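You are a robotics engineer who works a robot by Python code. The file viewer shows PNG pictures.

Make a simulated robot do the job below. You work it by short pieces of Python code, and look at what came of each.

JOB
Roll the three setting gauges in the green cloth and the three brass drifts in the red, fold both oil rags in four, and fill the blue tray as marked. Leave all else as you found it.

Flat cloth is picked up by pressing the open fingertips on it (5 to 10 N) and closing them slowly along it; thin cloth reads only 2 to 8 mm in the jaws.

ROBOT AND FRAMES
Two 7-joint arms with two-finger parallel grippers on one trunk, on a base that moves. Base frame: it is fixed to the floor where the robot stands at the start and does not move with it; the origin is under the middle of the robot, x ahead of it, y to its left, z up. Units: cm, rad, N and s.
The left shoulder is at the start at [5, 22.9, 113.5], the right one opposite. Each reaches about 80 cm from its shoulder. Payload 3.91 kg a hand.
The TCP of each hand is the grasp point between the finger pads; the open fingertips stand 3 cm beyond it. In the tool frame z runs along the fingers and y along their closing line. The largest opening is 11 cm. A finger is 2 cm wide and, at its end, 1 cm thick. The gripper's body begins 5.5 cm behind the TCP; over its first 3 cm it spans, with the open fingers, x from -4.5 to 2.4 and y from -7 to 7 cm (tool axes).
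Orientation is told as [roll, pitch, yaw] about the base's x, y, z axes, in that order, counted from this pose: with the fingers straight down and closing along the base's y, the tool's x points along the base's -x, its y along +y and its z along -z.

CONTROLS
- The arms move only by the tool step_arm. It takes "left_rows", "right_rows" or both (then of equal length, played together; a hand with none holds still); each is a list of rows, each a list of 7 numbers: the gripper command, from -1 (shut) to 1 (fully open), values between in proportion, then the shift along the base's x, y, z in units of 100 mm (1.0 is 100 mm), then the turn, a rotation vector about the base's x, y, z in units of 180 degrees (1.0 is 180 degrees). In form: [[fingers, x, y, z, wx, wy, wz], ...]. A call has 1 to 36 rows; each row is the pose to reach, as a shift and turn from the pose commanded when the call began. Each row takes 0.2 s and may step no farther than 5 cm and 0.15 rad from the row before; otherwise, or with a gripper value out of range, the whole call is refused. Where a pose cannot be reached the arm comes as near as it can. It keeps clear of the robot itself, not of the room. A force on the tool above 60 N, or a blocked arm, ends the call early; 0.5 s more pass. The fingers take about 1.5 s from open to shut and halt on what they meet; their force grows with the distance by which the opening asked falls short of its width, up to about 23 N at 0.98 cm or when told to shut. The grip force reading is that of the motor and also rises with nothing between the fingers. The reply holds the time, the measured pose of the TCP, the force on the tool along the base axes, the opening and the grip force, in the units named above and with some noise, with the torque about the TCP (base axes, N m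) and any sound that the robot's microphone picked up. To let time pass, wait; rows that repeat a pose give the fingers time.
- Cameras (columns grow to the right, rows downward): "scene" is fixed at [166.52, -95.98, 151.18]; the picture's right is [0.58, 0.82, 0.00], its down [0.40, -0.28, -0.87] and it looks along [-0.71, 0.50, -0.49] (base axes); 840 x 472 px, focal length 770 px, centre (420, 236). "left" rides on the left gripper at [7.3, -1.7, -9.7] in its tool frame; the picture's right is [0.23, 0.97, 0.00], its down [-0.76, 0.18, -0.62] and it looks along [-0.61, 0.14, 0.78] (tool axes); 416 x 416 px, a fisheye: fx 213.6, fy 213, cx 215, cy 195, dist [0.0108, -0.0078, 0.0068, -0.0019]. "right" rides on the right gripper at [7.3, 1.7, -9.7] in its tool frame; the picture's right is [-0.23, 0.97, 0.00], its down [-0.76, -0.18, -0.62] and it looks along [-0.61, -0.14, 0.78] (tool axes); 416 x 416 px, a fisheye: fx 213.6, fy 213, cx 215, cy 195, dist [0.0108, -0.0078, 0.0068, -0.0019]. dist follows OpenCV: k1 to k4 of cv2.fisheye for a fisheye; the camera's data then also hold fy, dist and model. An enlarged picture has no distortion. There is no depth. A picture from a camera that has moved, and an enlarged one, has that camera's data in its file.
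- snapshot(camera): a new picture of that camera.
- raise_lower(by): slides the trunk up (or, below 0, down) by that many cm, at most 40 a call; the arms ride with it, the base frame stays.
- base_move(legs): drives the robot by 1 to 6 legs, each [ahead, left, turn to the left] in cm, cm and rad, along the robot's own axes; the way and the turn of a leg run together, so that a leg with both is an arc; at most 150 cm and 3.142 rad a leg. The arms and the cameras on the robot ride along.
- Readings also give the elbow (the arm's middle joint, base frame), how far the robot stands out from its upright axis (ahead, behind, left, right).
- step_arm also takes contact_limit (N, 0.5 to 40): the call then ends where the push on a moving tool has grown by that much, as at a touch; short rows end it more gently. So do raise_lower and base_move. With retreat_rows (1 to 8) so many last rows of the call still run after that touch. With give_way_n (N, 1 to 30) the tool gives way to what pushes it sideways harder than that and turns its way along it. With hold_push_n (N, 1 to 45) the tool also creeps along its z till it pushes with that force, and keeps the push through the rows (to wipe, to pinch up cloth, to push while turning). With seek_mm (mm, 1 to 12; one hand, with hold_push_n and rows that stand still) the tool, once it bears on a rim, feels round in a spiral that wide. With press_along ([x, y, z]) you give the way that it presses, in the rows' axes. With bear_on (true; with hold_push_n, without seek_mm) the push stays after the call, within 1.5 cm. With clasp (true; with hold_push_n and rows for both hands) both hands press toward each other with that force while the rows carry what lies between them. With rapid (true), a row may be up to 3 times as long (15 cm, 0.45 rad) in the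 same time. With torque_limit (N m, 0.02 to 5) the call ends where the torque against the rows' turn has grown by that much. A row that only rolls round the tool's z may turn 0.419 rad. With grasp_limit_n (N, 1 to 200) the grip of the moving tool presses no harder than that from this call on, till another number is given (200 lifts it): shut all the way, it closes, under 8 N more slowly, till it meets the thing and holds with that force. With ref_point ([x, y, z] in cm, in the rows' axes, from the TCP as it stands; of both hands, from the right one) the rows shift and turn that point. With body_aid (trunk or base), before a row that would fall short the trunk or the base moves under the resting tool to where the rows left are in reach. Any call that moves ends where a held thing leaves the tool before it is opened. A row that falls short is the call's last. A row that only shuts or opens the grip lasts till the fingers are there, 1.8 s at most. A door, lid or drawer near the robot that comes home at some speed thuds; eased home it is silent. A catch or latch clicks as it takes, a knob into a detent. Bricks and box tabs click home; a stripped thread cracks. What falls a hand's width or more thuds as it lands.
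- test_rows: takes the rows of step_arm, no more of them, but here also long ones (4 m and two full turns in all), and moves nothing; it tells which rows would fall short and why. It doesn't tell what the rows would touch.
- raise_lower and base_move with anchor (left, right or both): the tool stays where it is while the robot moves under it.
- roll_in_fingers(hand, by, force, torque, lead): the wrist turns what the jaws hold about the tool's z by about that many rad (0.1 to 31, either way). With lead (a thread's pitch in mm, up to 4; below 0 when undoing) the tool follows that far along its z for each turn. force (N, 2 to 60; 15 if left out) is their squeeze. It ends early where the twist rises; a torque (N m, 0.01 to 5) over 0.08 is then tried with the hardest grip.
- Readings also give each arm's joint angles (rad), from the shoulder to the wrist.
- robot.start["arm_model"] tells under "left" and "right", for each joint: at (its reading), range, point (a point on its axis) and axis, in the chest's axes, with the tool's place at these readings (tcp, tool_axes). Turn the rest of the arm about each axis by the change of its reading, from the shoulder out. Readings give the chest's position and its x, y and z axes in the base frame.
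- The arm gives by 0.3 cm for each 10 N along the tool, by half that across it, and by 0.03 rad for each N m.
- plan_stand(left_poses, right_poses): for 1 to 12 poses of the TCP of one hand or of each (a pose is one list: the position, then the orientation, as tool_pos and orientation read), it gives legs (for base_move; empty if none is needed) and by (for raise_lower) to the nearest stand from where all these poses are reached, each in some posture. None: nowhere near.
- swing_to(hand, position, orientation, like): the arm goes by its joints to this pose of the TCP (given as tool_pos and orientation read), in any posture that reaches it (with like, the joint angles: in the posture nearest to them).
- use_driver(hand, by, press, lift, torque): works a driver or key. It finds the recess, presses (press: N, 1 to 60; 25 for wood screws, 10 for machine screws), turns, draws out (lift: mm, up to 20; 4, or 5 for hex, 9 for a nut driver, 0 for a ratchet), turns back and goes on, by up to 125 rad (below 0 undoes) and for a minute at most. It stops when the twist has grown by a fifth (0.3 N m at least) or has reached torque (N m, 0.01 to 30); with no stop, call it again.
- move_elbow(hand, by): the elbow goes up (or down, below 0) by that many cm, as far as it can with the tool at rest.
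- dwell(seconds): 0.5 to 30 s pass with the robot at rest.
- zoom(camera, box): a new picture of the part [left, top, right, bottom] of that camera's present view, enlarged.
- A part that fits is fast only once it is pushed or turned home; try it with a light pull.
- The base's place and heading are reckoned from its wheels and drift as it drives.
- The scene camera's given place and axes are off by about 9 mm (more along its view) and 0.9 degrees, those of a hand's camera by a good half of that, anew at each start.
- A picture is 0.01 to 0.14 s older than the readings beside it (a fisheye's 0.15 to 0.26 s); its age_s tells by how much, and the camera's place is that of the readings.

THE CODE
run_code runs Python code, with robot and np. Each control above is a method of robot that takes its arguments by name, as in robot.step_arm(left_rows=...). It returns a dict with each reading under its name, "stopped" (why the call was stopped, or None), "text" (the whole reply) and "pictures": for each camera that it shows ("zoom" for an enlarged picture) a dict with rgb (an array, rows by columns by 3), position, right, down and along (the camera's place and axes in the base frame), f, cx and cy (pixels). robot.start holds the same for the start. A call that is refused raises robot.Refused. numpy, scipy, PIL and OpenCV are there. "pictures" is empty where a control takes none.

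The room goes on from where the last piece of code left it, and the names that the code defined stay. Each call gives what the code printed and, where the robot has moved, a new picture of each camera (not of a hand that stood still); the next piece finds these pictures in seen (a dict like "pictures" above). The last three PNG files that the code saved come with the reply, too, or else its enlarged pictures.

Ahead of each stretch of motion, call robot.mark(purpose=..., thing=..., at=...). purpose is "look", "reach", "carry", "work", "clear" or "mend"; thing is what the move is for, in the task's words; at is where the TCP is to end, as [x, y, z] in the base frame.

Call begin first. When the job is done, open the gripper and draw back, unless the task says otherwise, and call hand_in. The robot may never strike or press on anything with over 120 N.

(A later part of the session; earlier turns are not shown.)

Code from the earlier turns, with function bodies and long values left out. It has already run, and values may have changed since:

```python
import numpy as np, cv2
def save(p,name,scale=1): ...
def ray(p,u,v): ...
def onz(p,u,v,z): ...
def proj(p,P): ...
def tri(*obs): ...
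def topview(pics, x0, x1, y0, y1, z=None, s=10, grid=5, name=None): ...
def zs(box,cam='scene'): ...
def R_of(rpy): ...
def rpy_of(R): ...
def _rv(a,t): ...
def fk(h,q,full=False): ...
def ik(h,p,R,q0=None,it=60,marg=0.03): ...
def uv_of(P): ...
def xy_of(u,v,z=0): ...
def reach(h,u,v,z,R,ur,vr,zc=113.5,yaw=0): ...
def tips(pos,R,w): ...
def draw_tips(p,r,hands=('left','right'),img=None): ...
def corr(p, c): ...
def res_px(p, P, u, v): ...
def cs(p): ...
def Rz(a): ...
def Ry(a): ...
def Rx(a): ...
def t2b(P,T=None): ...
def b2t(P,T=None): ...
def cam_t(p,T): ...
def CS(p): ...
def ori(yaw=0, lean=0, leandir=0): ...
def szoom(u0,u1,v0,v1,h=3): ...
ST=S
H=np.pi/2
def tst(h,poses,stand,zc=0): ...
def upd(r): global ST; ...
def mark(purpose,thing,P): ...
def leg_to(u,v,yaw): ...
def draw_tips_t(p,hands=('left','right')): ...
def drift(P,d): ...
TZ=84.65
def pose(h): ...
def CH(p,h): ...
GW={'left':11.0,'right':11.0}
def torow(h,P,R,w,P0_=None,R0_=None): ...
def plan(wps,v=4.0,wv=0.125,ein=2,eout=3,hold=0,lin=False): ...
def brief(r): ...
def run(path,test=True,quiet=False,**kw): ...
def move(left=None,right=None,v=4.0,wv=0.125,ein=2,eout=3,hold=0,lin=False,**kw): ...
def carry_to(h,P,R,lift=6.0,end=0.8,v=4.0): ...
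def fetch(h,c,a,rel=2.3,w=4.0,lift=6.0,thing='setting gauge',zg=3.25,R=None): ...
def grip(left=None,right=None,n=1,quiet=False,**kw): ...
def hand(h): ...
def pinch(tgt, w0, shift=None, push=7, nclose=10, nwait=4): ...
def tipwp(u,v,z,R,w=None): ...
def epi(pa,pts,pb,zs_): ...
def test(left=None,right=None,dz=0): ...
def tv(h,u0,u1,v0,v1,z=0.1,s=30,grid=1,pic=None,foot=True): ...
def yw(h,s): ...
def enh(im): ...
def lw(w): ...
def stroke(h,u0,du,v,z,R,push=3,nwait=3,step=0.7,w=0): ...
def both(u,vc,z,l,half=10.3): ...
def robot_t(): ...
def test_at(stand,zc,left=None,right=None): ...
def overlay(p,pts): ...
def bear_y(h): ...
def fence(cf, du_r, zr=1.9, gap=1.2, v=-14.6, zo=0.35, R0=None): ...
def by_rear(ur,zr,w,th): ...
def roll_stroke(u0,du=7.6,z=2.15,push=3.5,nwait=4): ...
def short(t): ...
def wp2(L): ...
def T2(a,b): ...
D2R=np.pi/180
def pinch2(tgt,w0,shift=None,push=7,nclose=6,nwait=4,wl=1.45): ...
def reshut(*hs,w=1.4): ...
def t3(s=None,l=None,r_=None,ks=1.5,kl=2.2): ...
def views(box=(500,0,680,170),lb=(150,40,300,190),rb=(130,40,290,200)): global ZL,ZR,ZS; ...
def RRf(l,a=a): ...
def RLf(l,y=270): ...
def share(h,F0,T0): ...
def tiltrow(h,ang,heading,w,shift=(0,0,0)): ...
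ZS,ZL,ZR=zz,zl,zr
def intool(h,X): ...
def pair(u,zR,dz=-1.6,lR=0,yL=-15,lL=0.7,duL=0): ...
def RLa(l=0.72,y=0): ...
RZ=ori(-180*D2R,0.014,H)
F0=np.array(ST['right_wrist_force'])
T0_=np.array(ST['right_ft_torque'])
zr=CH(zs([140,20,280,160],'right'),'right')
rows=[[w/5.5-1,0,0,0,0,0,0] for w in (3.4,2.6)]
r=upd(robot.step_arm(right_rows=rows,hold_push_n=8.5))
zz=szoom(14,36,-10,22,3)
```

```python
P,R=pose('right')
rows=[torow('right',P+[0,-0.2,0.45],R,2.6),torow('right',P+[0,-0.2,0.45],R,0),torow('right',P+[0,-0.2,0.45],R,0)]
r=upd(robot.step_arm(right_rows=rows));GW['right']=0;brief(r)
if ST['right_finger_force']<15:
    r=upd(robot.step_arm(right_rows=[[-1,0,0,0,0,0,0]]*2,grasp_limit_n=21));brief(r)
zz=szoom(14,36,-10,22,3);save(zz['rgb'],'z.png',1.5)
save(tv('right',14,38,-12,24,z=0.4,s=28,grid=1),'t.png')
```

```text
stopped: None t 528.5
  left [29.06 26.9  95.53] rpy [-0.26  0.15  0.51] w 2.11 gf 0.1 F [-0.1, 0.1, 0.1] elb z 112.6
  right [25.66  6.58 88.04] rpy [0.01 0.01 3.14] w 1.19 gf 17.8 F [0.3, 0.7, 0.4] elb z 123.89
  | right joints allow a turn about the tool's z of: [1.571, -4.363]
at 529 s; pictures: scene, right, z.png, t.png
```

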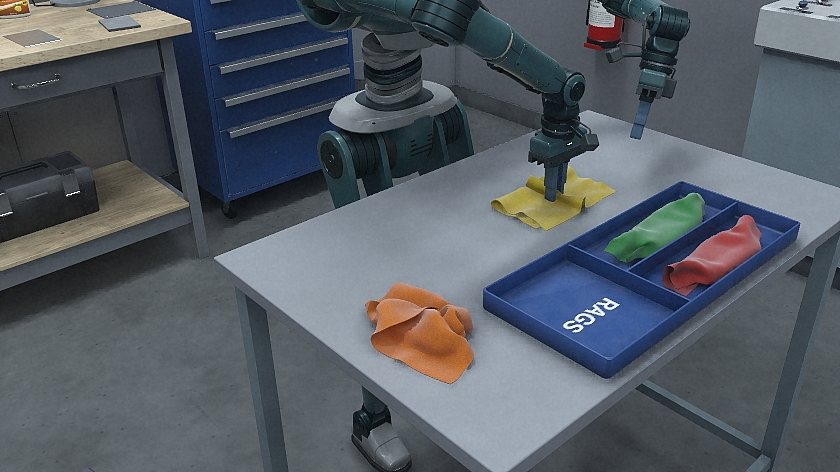

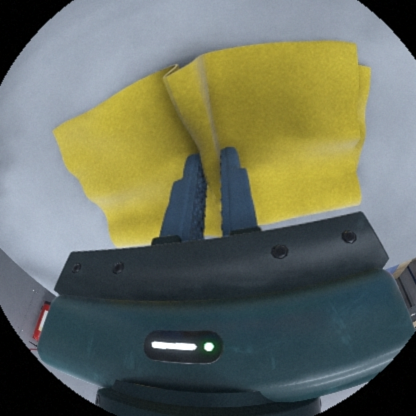

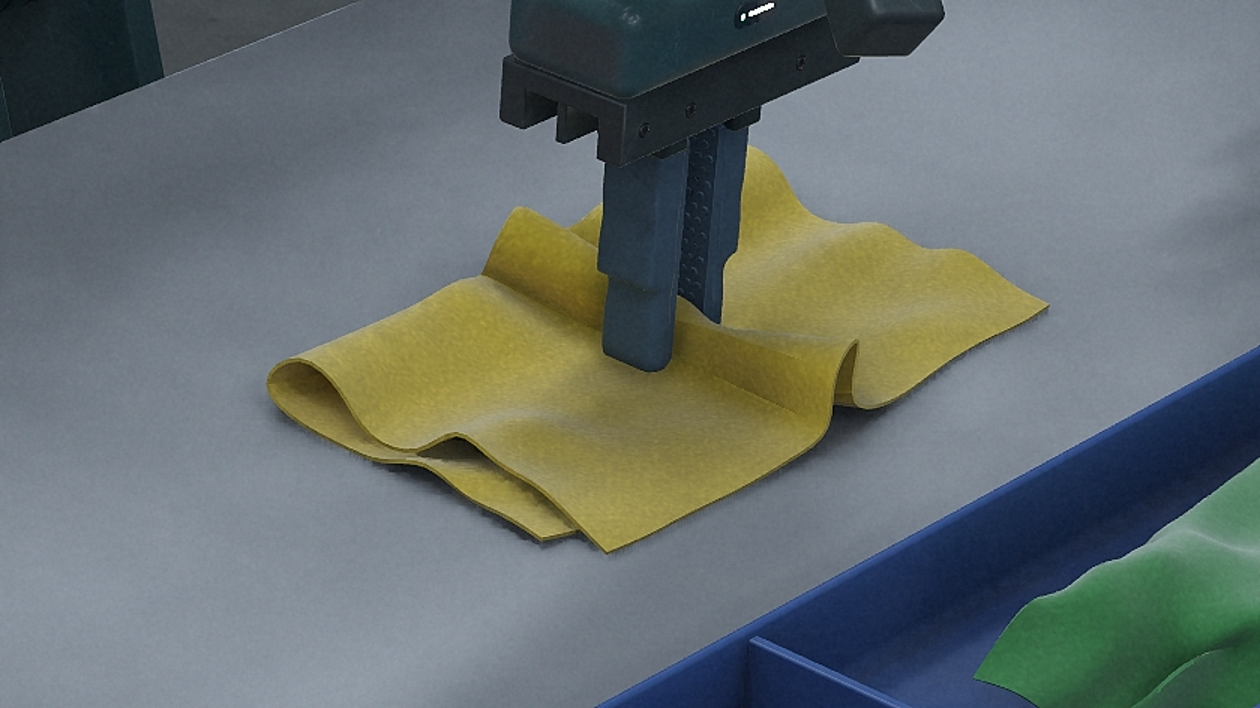

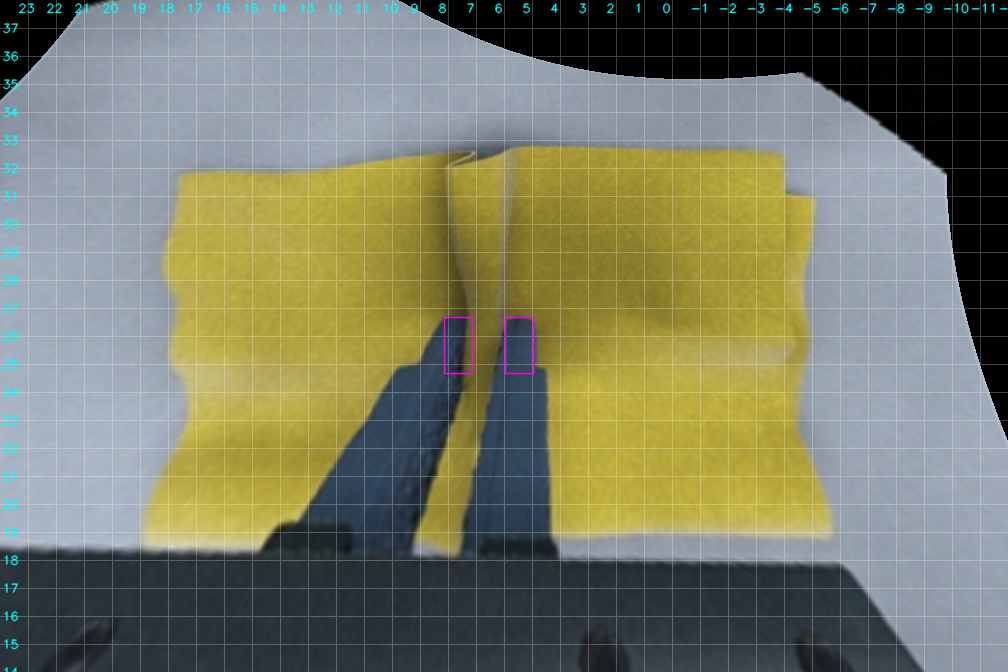

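```python
mark('carry','yellow oil rag, folded in four',tipwp(48,-19,2,ori(-H,-0.6))[0])
r=move(right=[tipwp(25.7,6.6,3,RZ,0),tipwp(25.9,6.4,10,ori(-178*D2R),0),tipwp(29,2,17,ori(-158*D2R),0)],v=[0.9,1.6,1.8],hold=2)
views(box=(490,80,640,230),lb=(60,0,260,160),rb=(110,30,310,230))
```

```text
stopped: None t 532.1
  left [29.06 26.91 95.51] rpy [-0.26  0.15  0.51] w 2.11 gf 0.1 F [-0.1, 0.0, 0.2] elb z 112.6
  right [ 29.01   1.97 104.64] rpy [-0.   -0.   -2.76] w 1.16 gf 17.1 F [0.3, 0.1, -0.5] elb z 132.02
  | right joints allow a turn about the tool's z of: [2.443, -3.84]
at 533 s; pictures: scene, right, z.png, l.png, r.png
```

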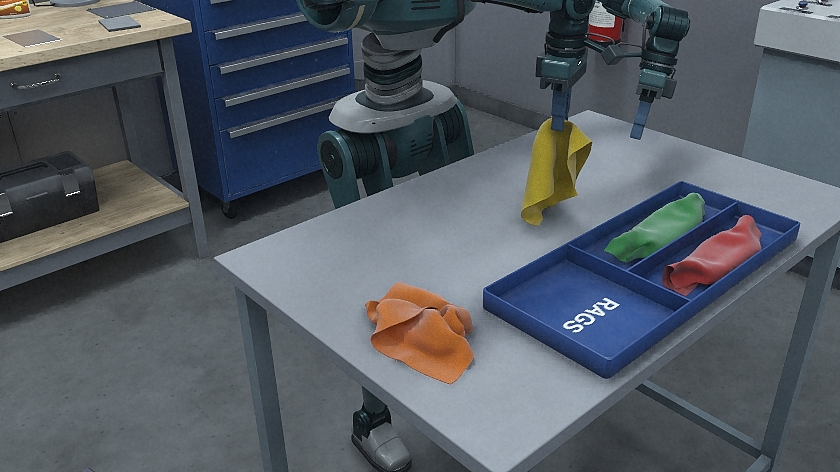

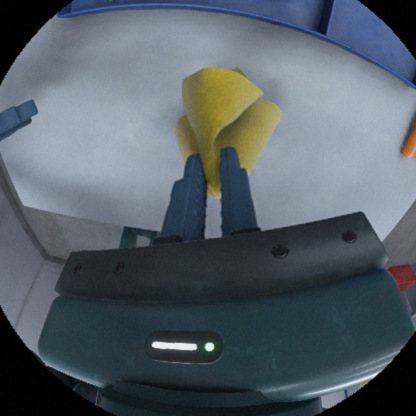

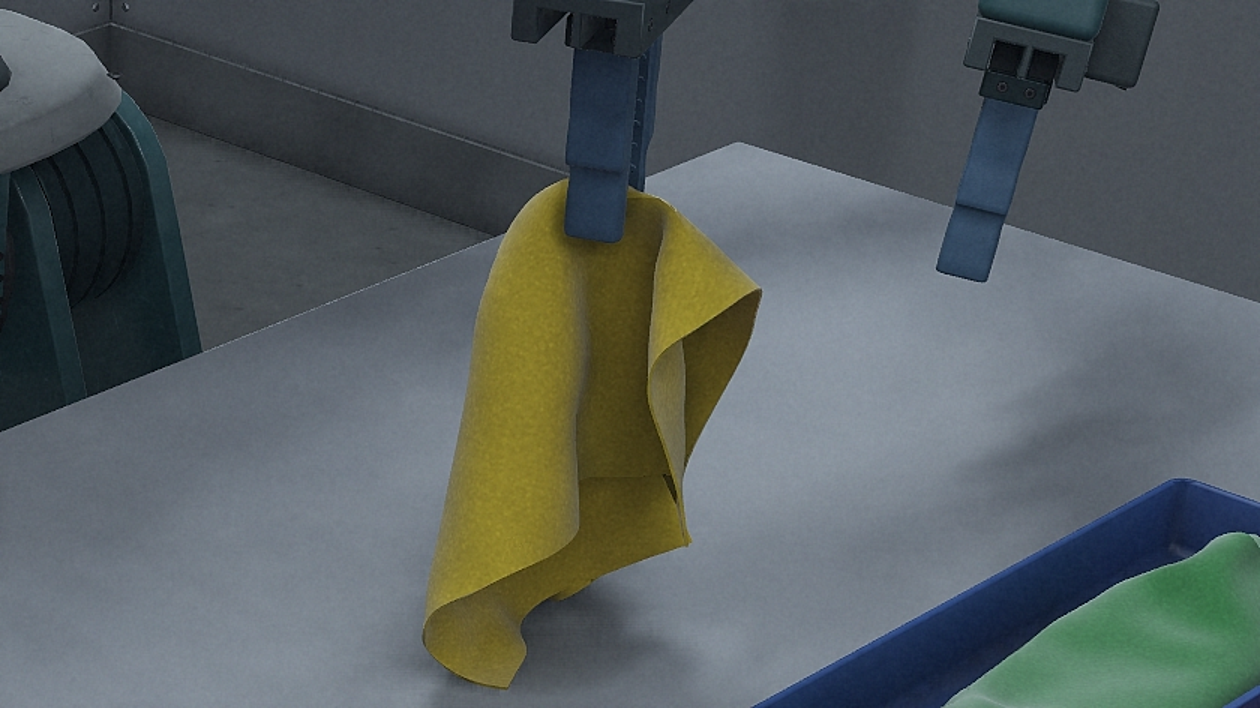

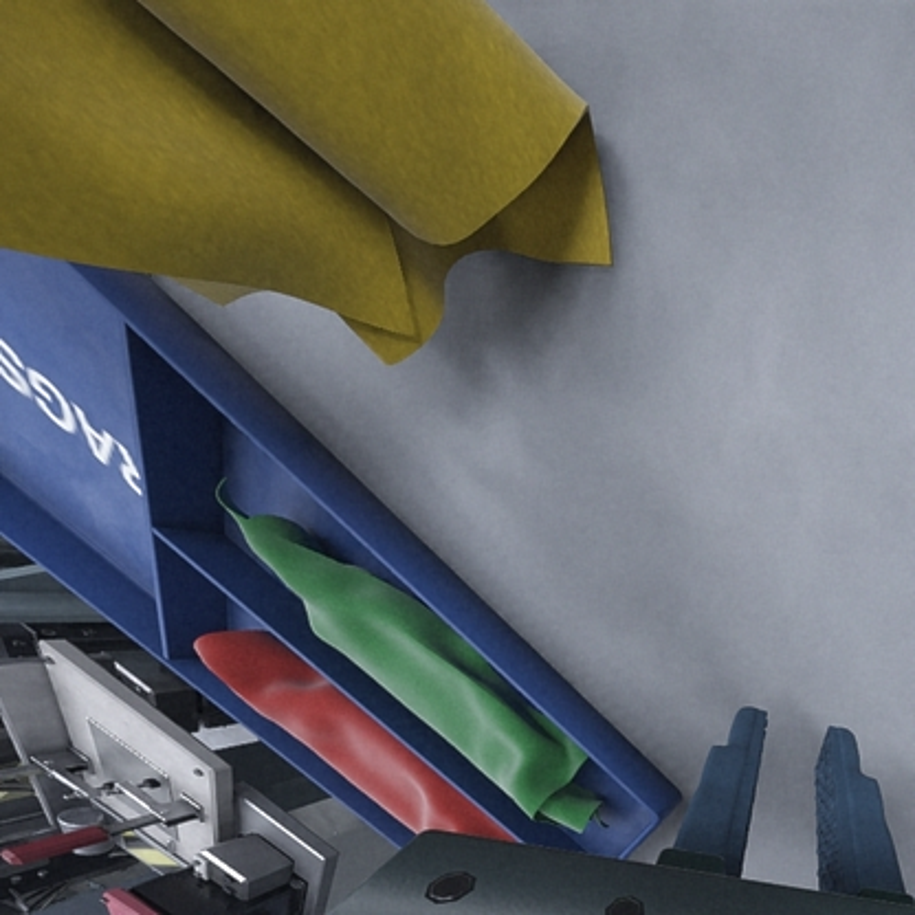

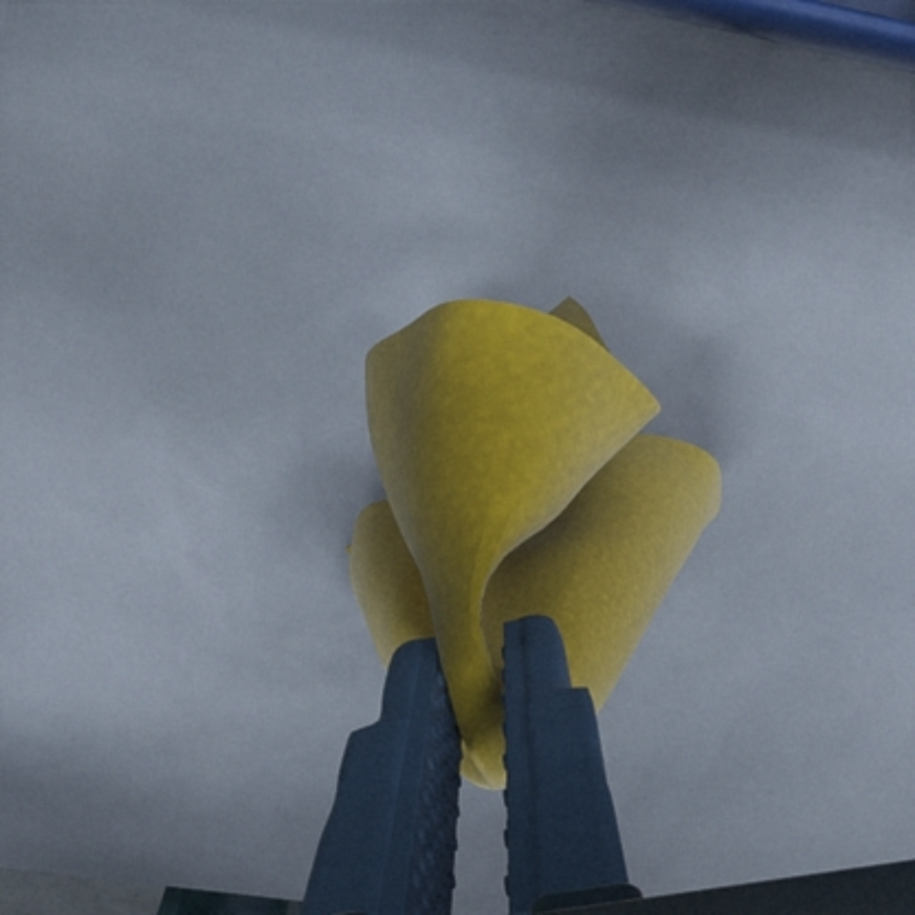

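```python
RLh=ori(H,1.35,H)
mark('mend','yellow oil rag: take a corner to refold it',tipwp(30,10,20,RLh)[0])
L=[tipwp(29.5,25,15,ori(60*D2R,0.8,H),2.4),tipwp(30,20,21,RLh,2.4)]
Rr=[tipwp(29.5,2,29,ori(-140*D2R),0),tipwp(30,2,41,ori(-120*D2R),0)]
print(short(test(L,Rr)))
r=move(left=L,right=Rr,v=2.2,wv=0.11,eout=4,hold=4)
views(box=(480,0,680,170),lb=(120,0,300,180),rb=(110,30,310,230))
```

```text
OK
stopped: None t 537.1
  left [ 30.01  22.96 106.3 ] rpy [-0.02  1.35  1.56] w 2.4 gf 0.1 F [-0.1, -0.6, 0.5] elb z 110.39
  right [ 30.01   2.01 128.64] rpy [-0.   0.  -2.1] w 0.24 gf 23.1 F [0.2, 0.2, -0.6] elb z 140.61
  | left joints allow a turn about the tool's z of: [1.745, -5.236]
  | right joints allow a turn about the tool's z of: [3.316, -3.142]
at 538 s; pictures: scene, right, left, z.png, l.png, r.png
```

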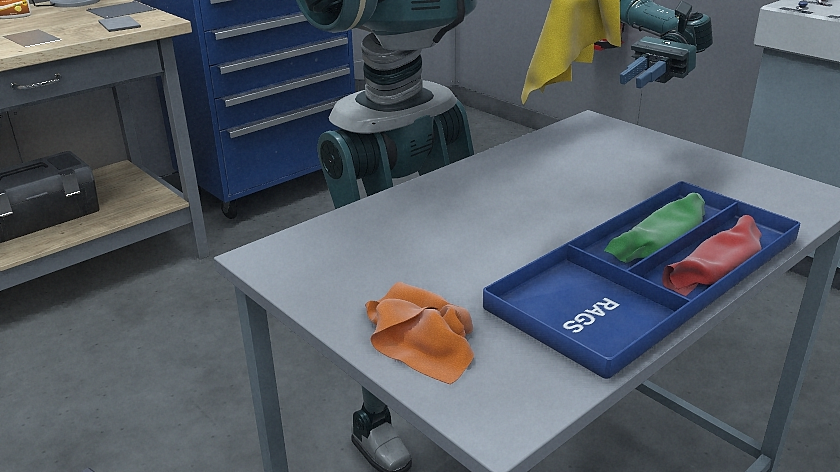

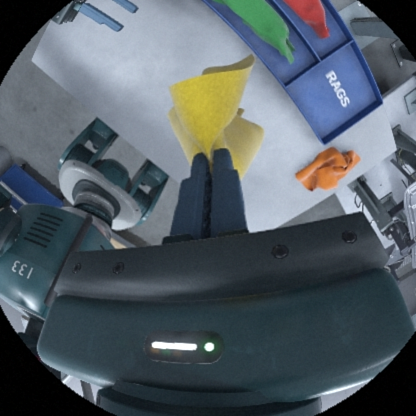

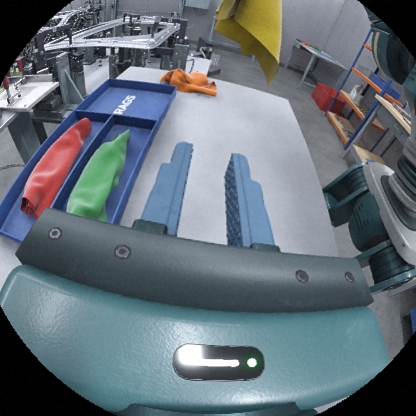

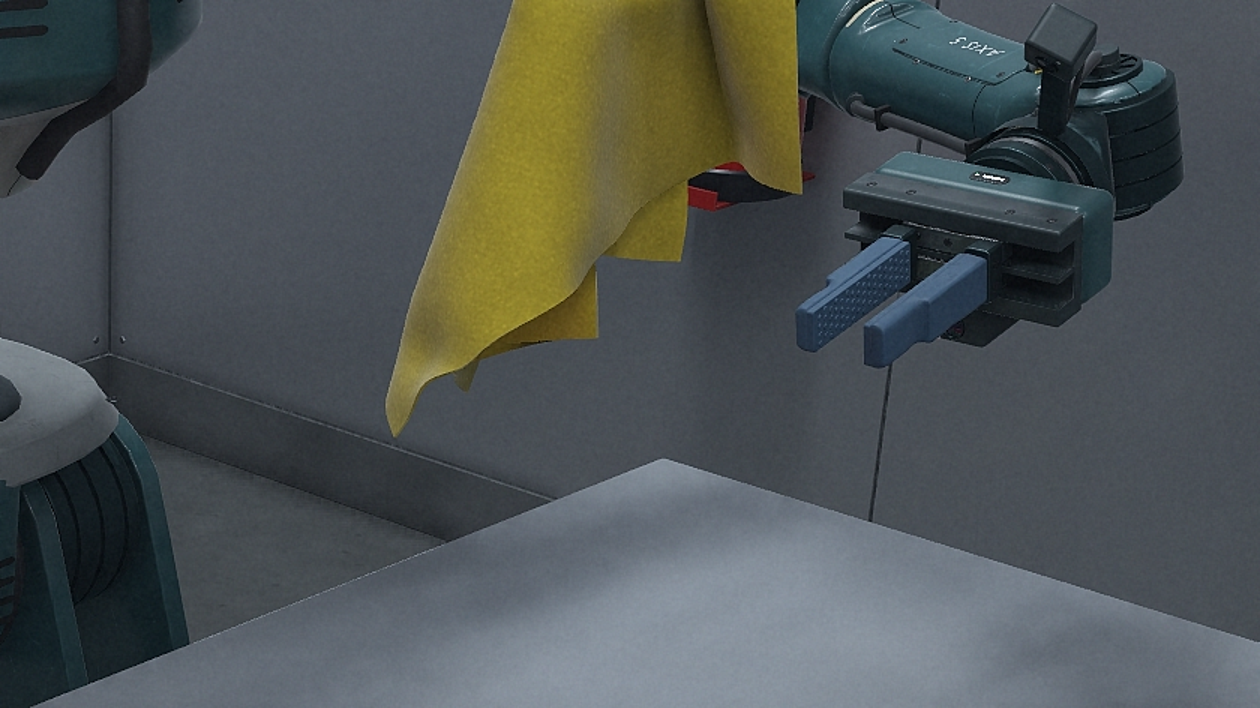

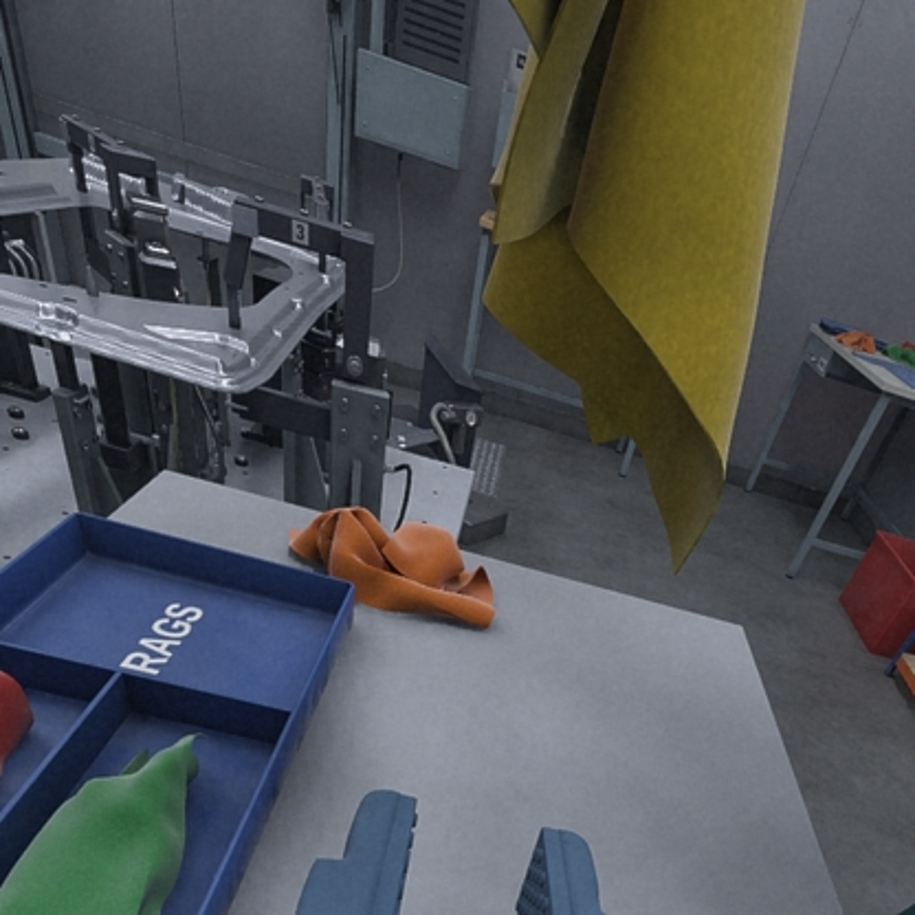

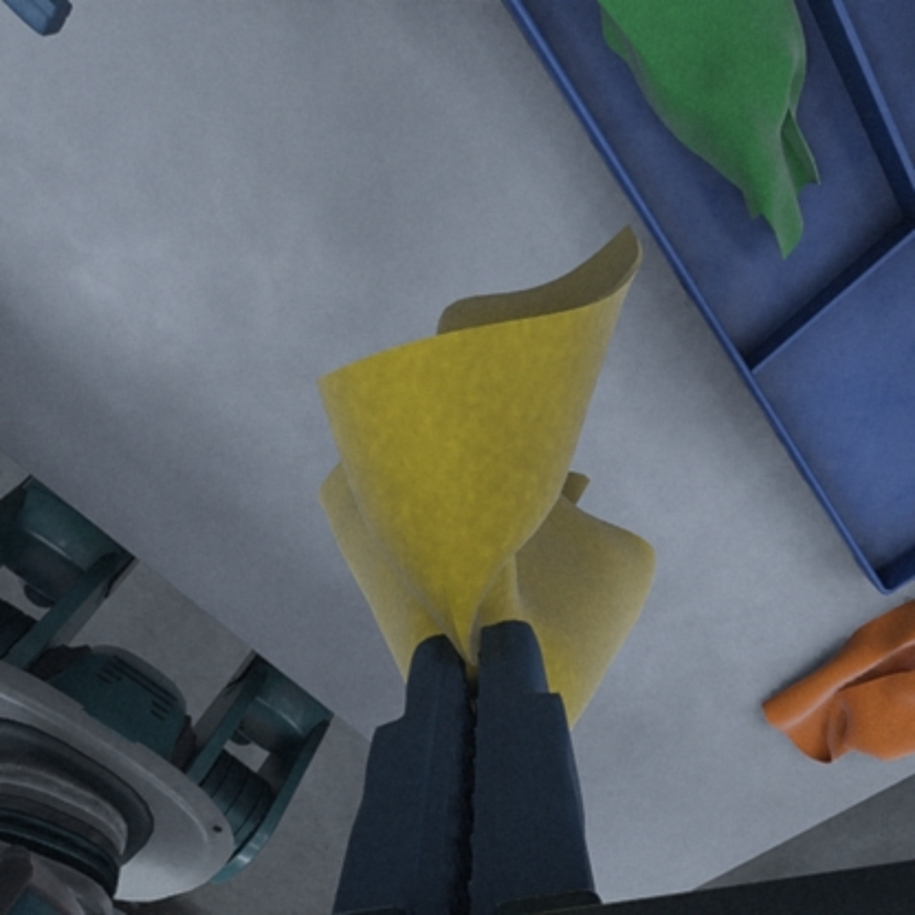

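```python
print('far top corner',t3((802,192),None,(630,227)))
for s in [(395,437),(466,390),(682,261),(597,337)]:
    for l in [(597,443),(675,572),(495,243),(484,300),(724,475),(570,225)]:
        X,e=t3(s,l)
        if e[0]<0.45: print(s,l,X,e,proj(ZR,X+[0,0,TZ])*2.2)
pl=hand('left');save(pl['rgb'][:140,150:330],'l.png',5)
```

```text
far top corner (array([37.48,  4.95, 32.24]), [0.16, 0.16])
(395, 437) (597, 443) [26.85 -5.2  22.45] [0.14, 0.14] [545.12 611.29]
(395, 437) (675, 572) [22.74 -0.38 20.17] [0.13, 0.13] [416.96 577.61]
(395, 437) (484, 300) [ 32.52 -11.49  25.11] [0.3, 0.3] [734.26 652.2 ]
(466, 390) (597, 443) [27.24 -1.35 23.43] [0.01, 0.01] [496.49 555.82]
(466, 390) (675, 572) [23.63  3.1  21.45] [0.02, 0.02] [372.07 522.76]
(466, 390) (495, 243) [32.69 -8.26 26.72] [0.29, 0.29] [706.82 617.43]
(466, 390) (484, 300) [32.31 -7.23 25.75] [0.39, 0.39] [680.34 596.28]
(682, 261) (597, 443) [28.62 10.63 26.26] [0.22, 0.22] [276.3 295.9]
(682, 261) (675, 572) [26.44 13.68 25.13] [0.23, 0.23] [169.82 266.17]
(682, 261) (495, 243) [32.03  5.66 28.24] [0.02, 0.02] [456.48 350.61]
(597, 337) (597, 443) [28.26  5.31 24.63] [0.32, 0.32] [396.51 423.96]
(597, 337) (675, 572) [25.46  9.03 23.12] [0.32, 0.32] [281.25 392.53]
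(597, 337) (484, 300) [32.27  0.25 26.43] [0.01, 0.01] [567.89 463.53]
at 538 s; pictures: l.png
```

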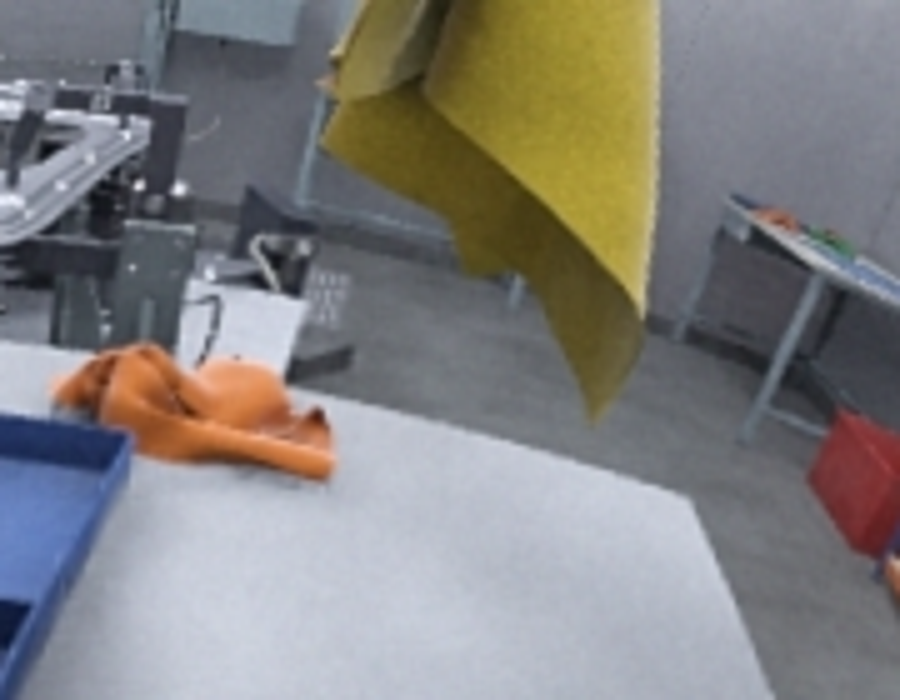

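```python
C=np.array([23.63,3.1,21.45]);dg=np.array([30,2,41])-C;dg/=np.linalg.norm(dg)
for px,ang in (((716,505),34),((645,475),56)):
    o,d=ray(ZL,px[0]/2.2,px[1]/2.2);o=o-[0,0,TZ]
    ts=np.linspace(20,50,601);X=o+ts[:,None]*d;e=X-C;L_=np.linalg.norm(e,axis=1);an=np.degrees(np.arccos(e@dg/L_))
    for i in np.where(np.diff(np.sign(an-ang))!=0)[0]: print(px,X[i],e[i]/L_[i],L_[i],proj(ZS,X[i]+[0,0,TZ])*1.5)
ZL0=ZL;ZS0=ZS
for zc,pu in ((30,0.5),(30,0.65),(27,0.5)):
    R_=ori(H,H+pu,H)
    t=test([tipwp(28,14,zc-5,R_),tipwp(28,4,zc+1,R_)],[tipwp(33,2,41+zc-21.5,ori(-120*D2R))]*2);print(zc,pu,short(t))
```

```text
(716, 505) [23.6   4.38 24.07] [-0.01  0.44  0.9 ] 2.911416153590821 [489.6  322.87]
(716, 505) [23.07  2.55 23.62] [-0.24 -0.24  0.94] 2.3068495550918633 [450.54 340.07]
(645, 475) [27.12  9.26 25.43] [0.43 0.76 0.49] 8.12701539611341 [633.2  284.22]
(645, 475) [25.29 -0.25 23.17] [ 0.4  -0.81  0.42] 4.114407667380664 [446.31 378.45]
30 0.5 OK
30 0.65 OK
27 0.5 OK
at 538 s; pictures: scene
```

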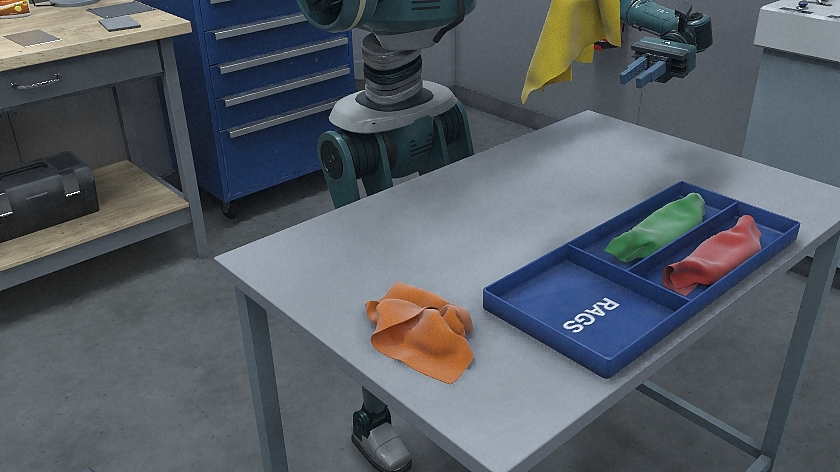

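```python
sh=np.array([4,0,7.0]);C2=C+sh
hd=20*D2R
RLh=ori(H+hd,H+0.42,H+hd);f=RLh[:,2];print(f,RLh[:,0])
T=C2+0.7*RLh[:,0]+1.9*f+[0,-0.3,-0.25]
mark('reach','corner of the yellow oil rag',tipwp(*T,RLh)[0])
L=[tipwp(*(T-7*f),RLh,2.4)];Rr=[tipwp(34,2,48,ori(-120*D2R),0)]
r=move(left=L,right=Rr,v=1.6,wv=0.08,eout=4,hold=4)
views(box=(480,0,640,110),lb=(130,30,290,190),rb=(110,30,310,230))
```

```text
[ 0.31 -0.86  0.41] [-0.14  0.38  0.91]
stopped: None t 541.1
  left [ 24.97   9.97 110.18] rpy [ 3.13  1.15 -1.23] w 2.4 gf 0.1 F [0.0, -0.1, 0.8] elb z 97.9
  right [ 34.     2.04 135.66] rpy [ 0.   0.  -2.1] w 0.24 gf 23.3 F [0.0, 0.1, -0.8] elb z 143.08
  | left joints allow a turn about the tool's z of: [1.571, -6.109]
  | right joints allow a turn about the tool's z of: [3.491, -2.793]
at 541 s; pictures: scene, right, left, z.png, l.png, r.png
```

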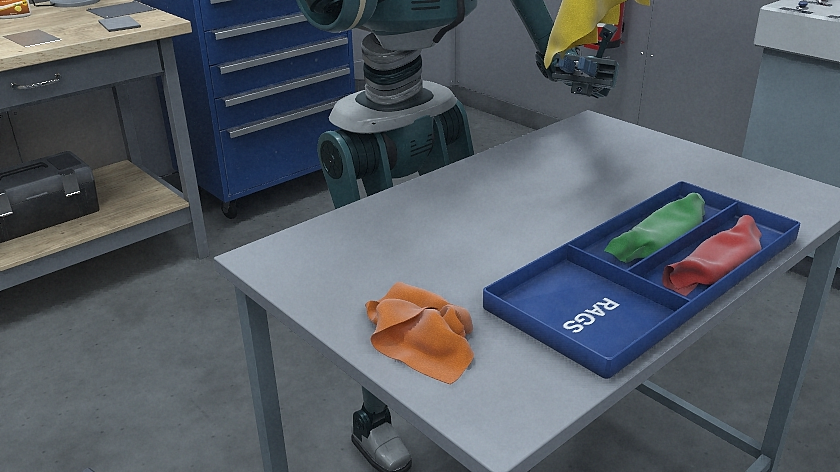

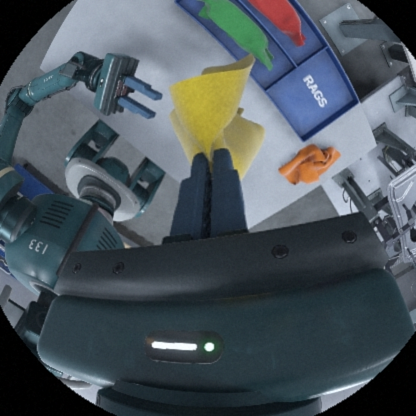

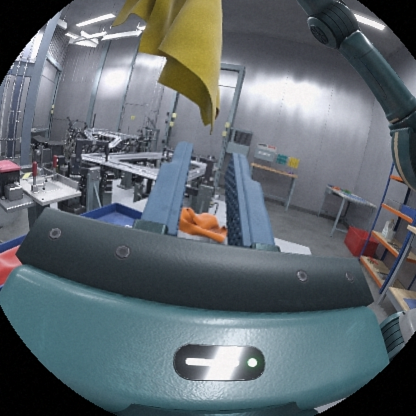

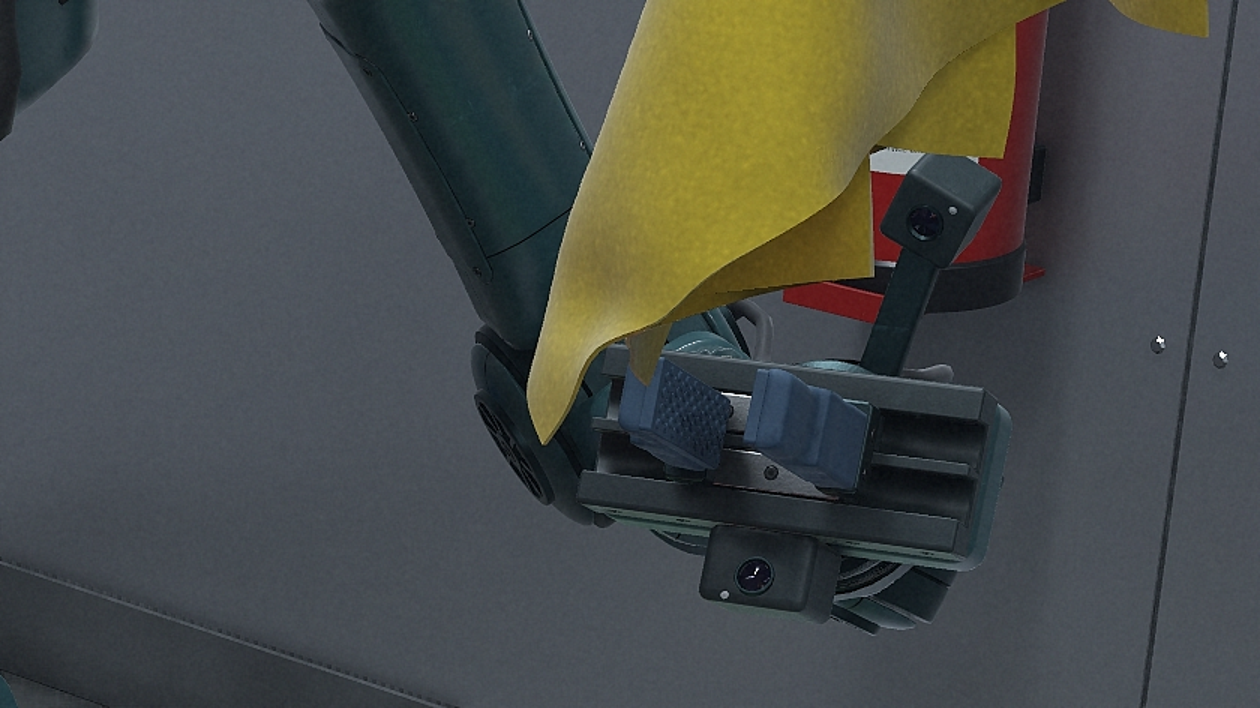

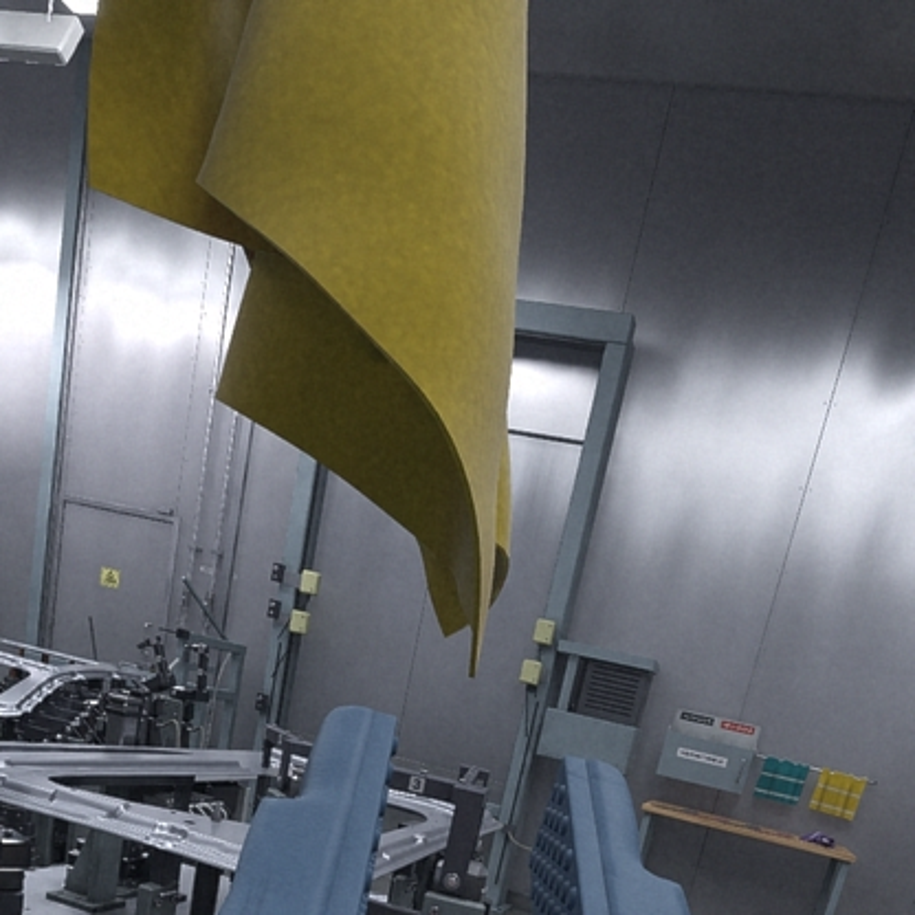

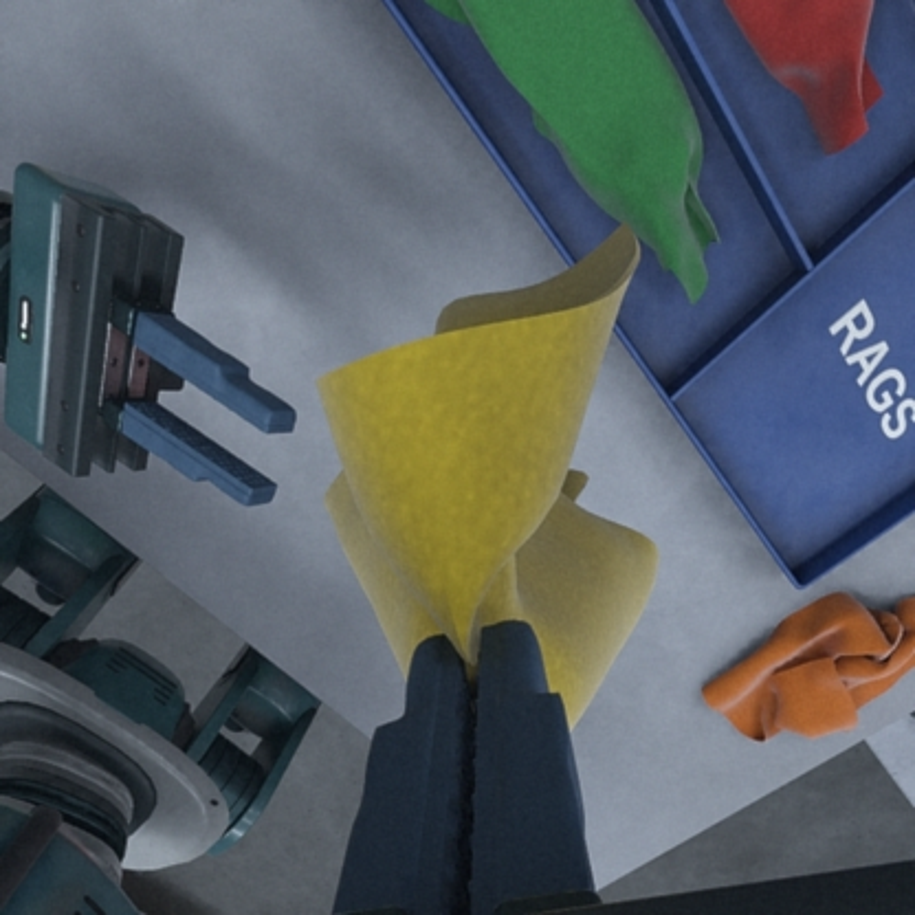

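```python
Z0=dict(ZL0);Z0['position']=ZL0['position']+sh
X,e=tri((Z0,675/2.2,572/2.2),(ZL,472/2.2,677/2.2));X=X-[0,0,TZ];print(X,e,intool('left',X))
X2=t3((647,385),(472,677));print(X2,intool('left',X2[0]))
X3,e=tri((Z0,597/2.2,443/2.2),(ZL,446/2.2,637/2.2));print(X3-[0,0,TZ],e,intool('left',X3-[0,0,TZ]))
print(ST['left_elbow'],b2t(ST['left_elbow']))
save(draw_tips_t(ZS,('left',)),'z.png',1.5)
```

```text
[27.58  3.04 28.49] [0.09, 0.09] [-0.3  -0.06  4.97]
(array([27.55,  3.31, 28.43]), [0.17, 0.17]) [-0.25 -0.13  4.7 ]
[30.82 -4.8  29.66] [0.0, 0.0] [-2.68 -0.41 13.18]
[40.5, 35.69, 97.9] [-4.92 44.15 97.9 ]
at 541 s; pictures: z.png
```

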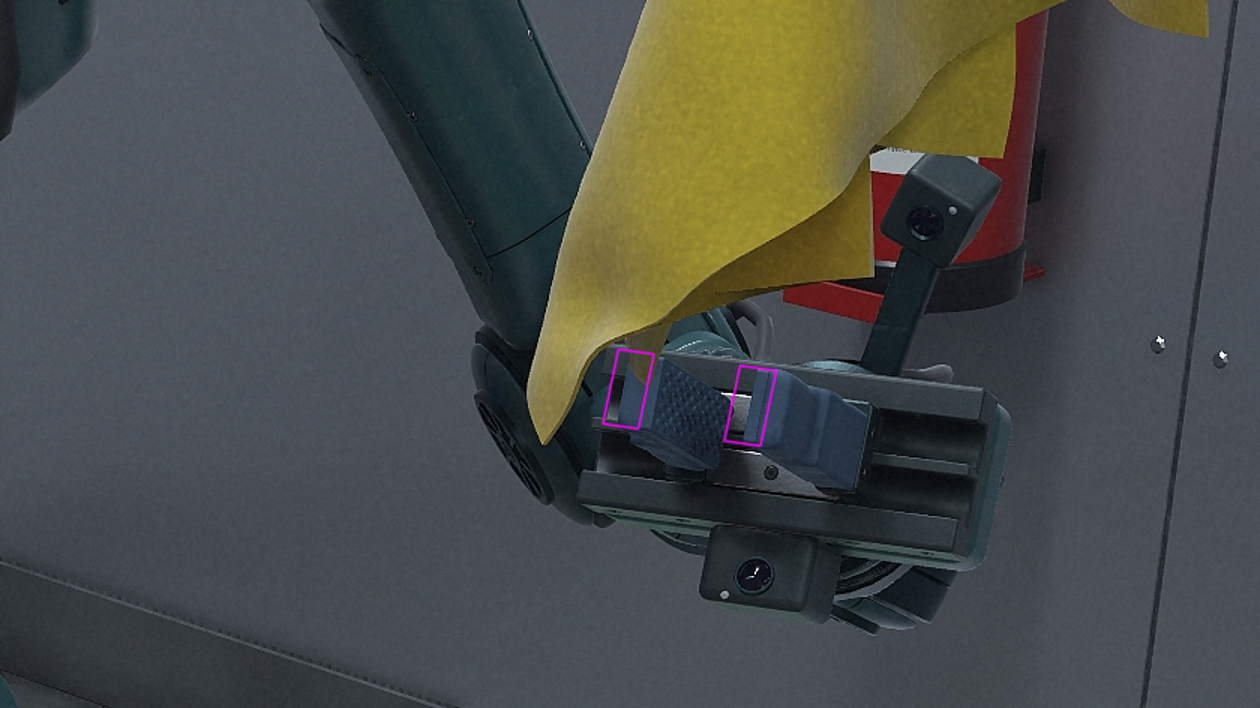

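```python
import inspect
print(pose('left'),pose('right'),GW)
```

```text
(array([ 24.97,   9.97, 110.18]), array([[-0.13, -0.94,  0.32],
       [ 0.38, -0.34, -0.86],
       [ 0.91,  0.01,  0.41]])) (array([ 34.  ,   2.04, 135.66]), array([[ 0.5 ,  0.86,  0.  ],
       [ 0.86, -0.5 , -0.  ],
       [-0.  ,  0.  , -1.  ]])) {'left': np.float64(2.4), 'right': np.float64(0.0)}
at 541 s; pictures: none, as the robot has not moved
```

```python
views(box=(480,0,700,220),lb=(130,60,310,240),rb=(100,20,320,240))
```

```text
at 541 s; pictures: z.png, l.png, r.png
```

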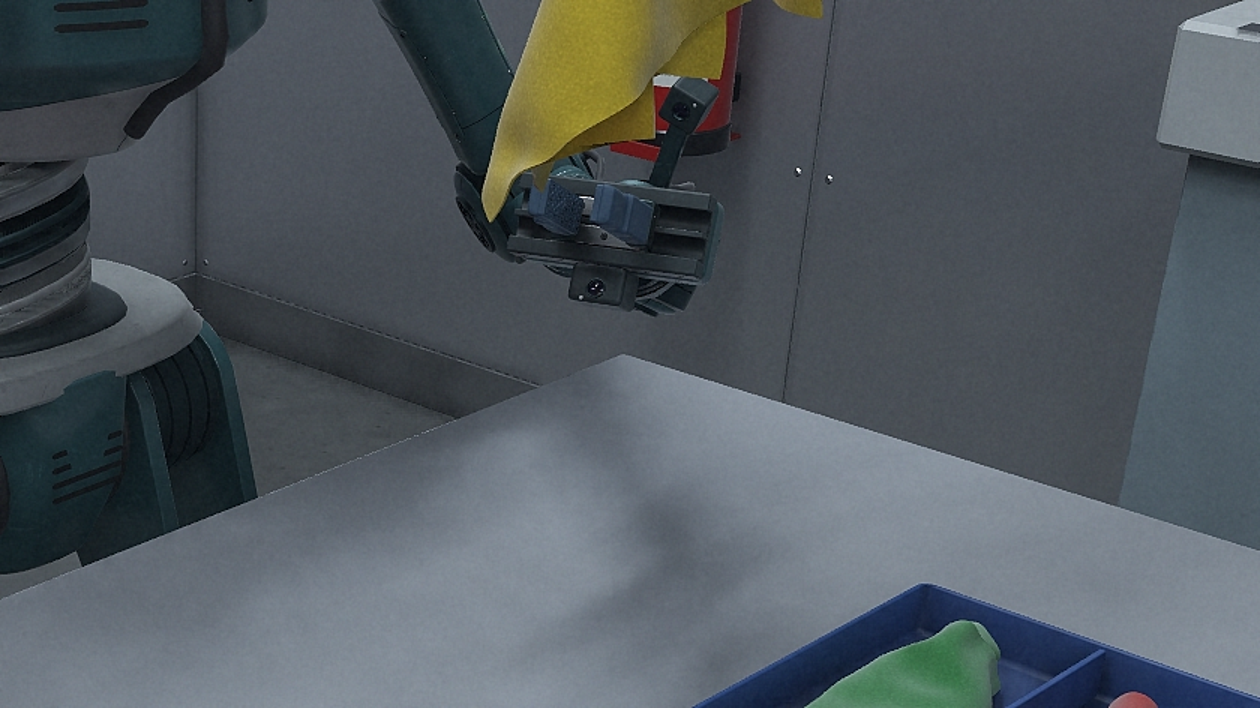

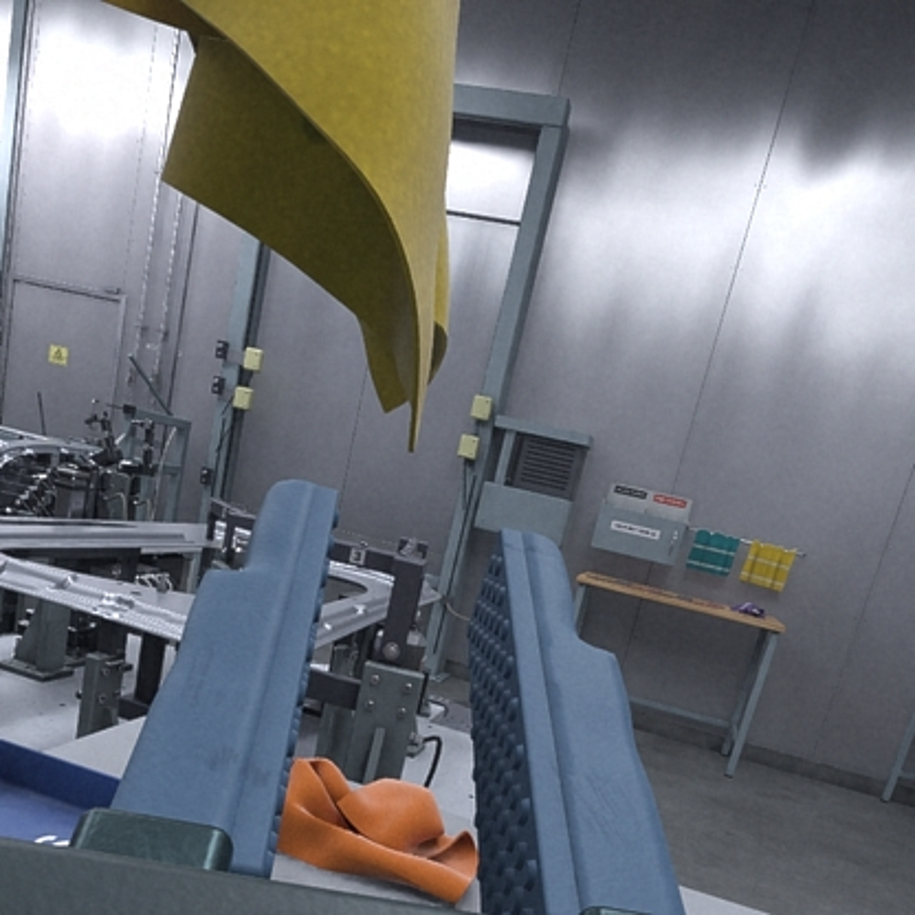

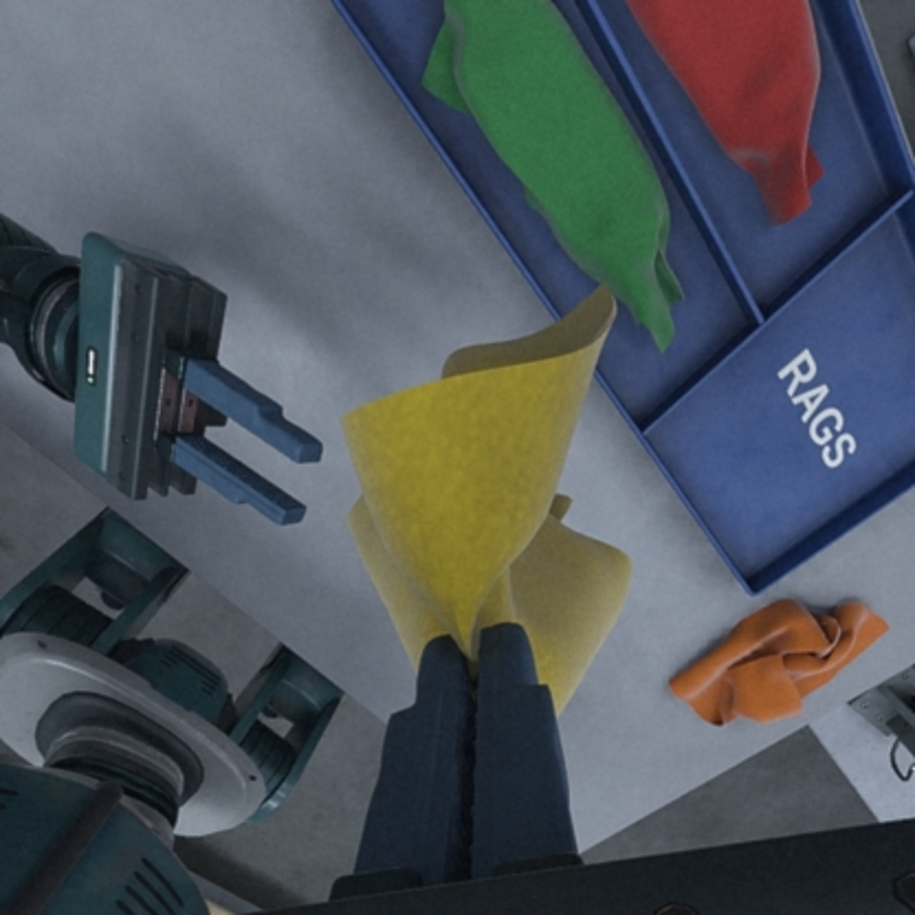

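```python
P,R=pose('left');Pn=P+R@np.array([0.4,-0.1,6.7])
mark('reach','yellow oil rag, corner',Pn)
r=move(left=[(Pn,R,2.2)],v=2.0)
views(box=(500,0,640,110),lb=(150,80,290,220),rb=(100,20,320,240))
```

```text
stopped: None t 542.8
  left [ 27.16   4.39 113.29] rpy [ 3.13  1.15 -1.23] w 2.11 gf 0.0 F [0.2, -0.4, 0.3] elb z 97.8
  right [ 34.     2.05 135.65] rpy [ 0.   0.  -2.1] w 0.24 gf 22.7 F [-0.1, -0.1, -0.6] elb z 143.08
  | left joints allow a turn about the tool's z of: [1.745, -6.283]
at 543 s; pictures: scene, left, z.png, l.png, r.png
```

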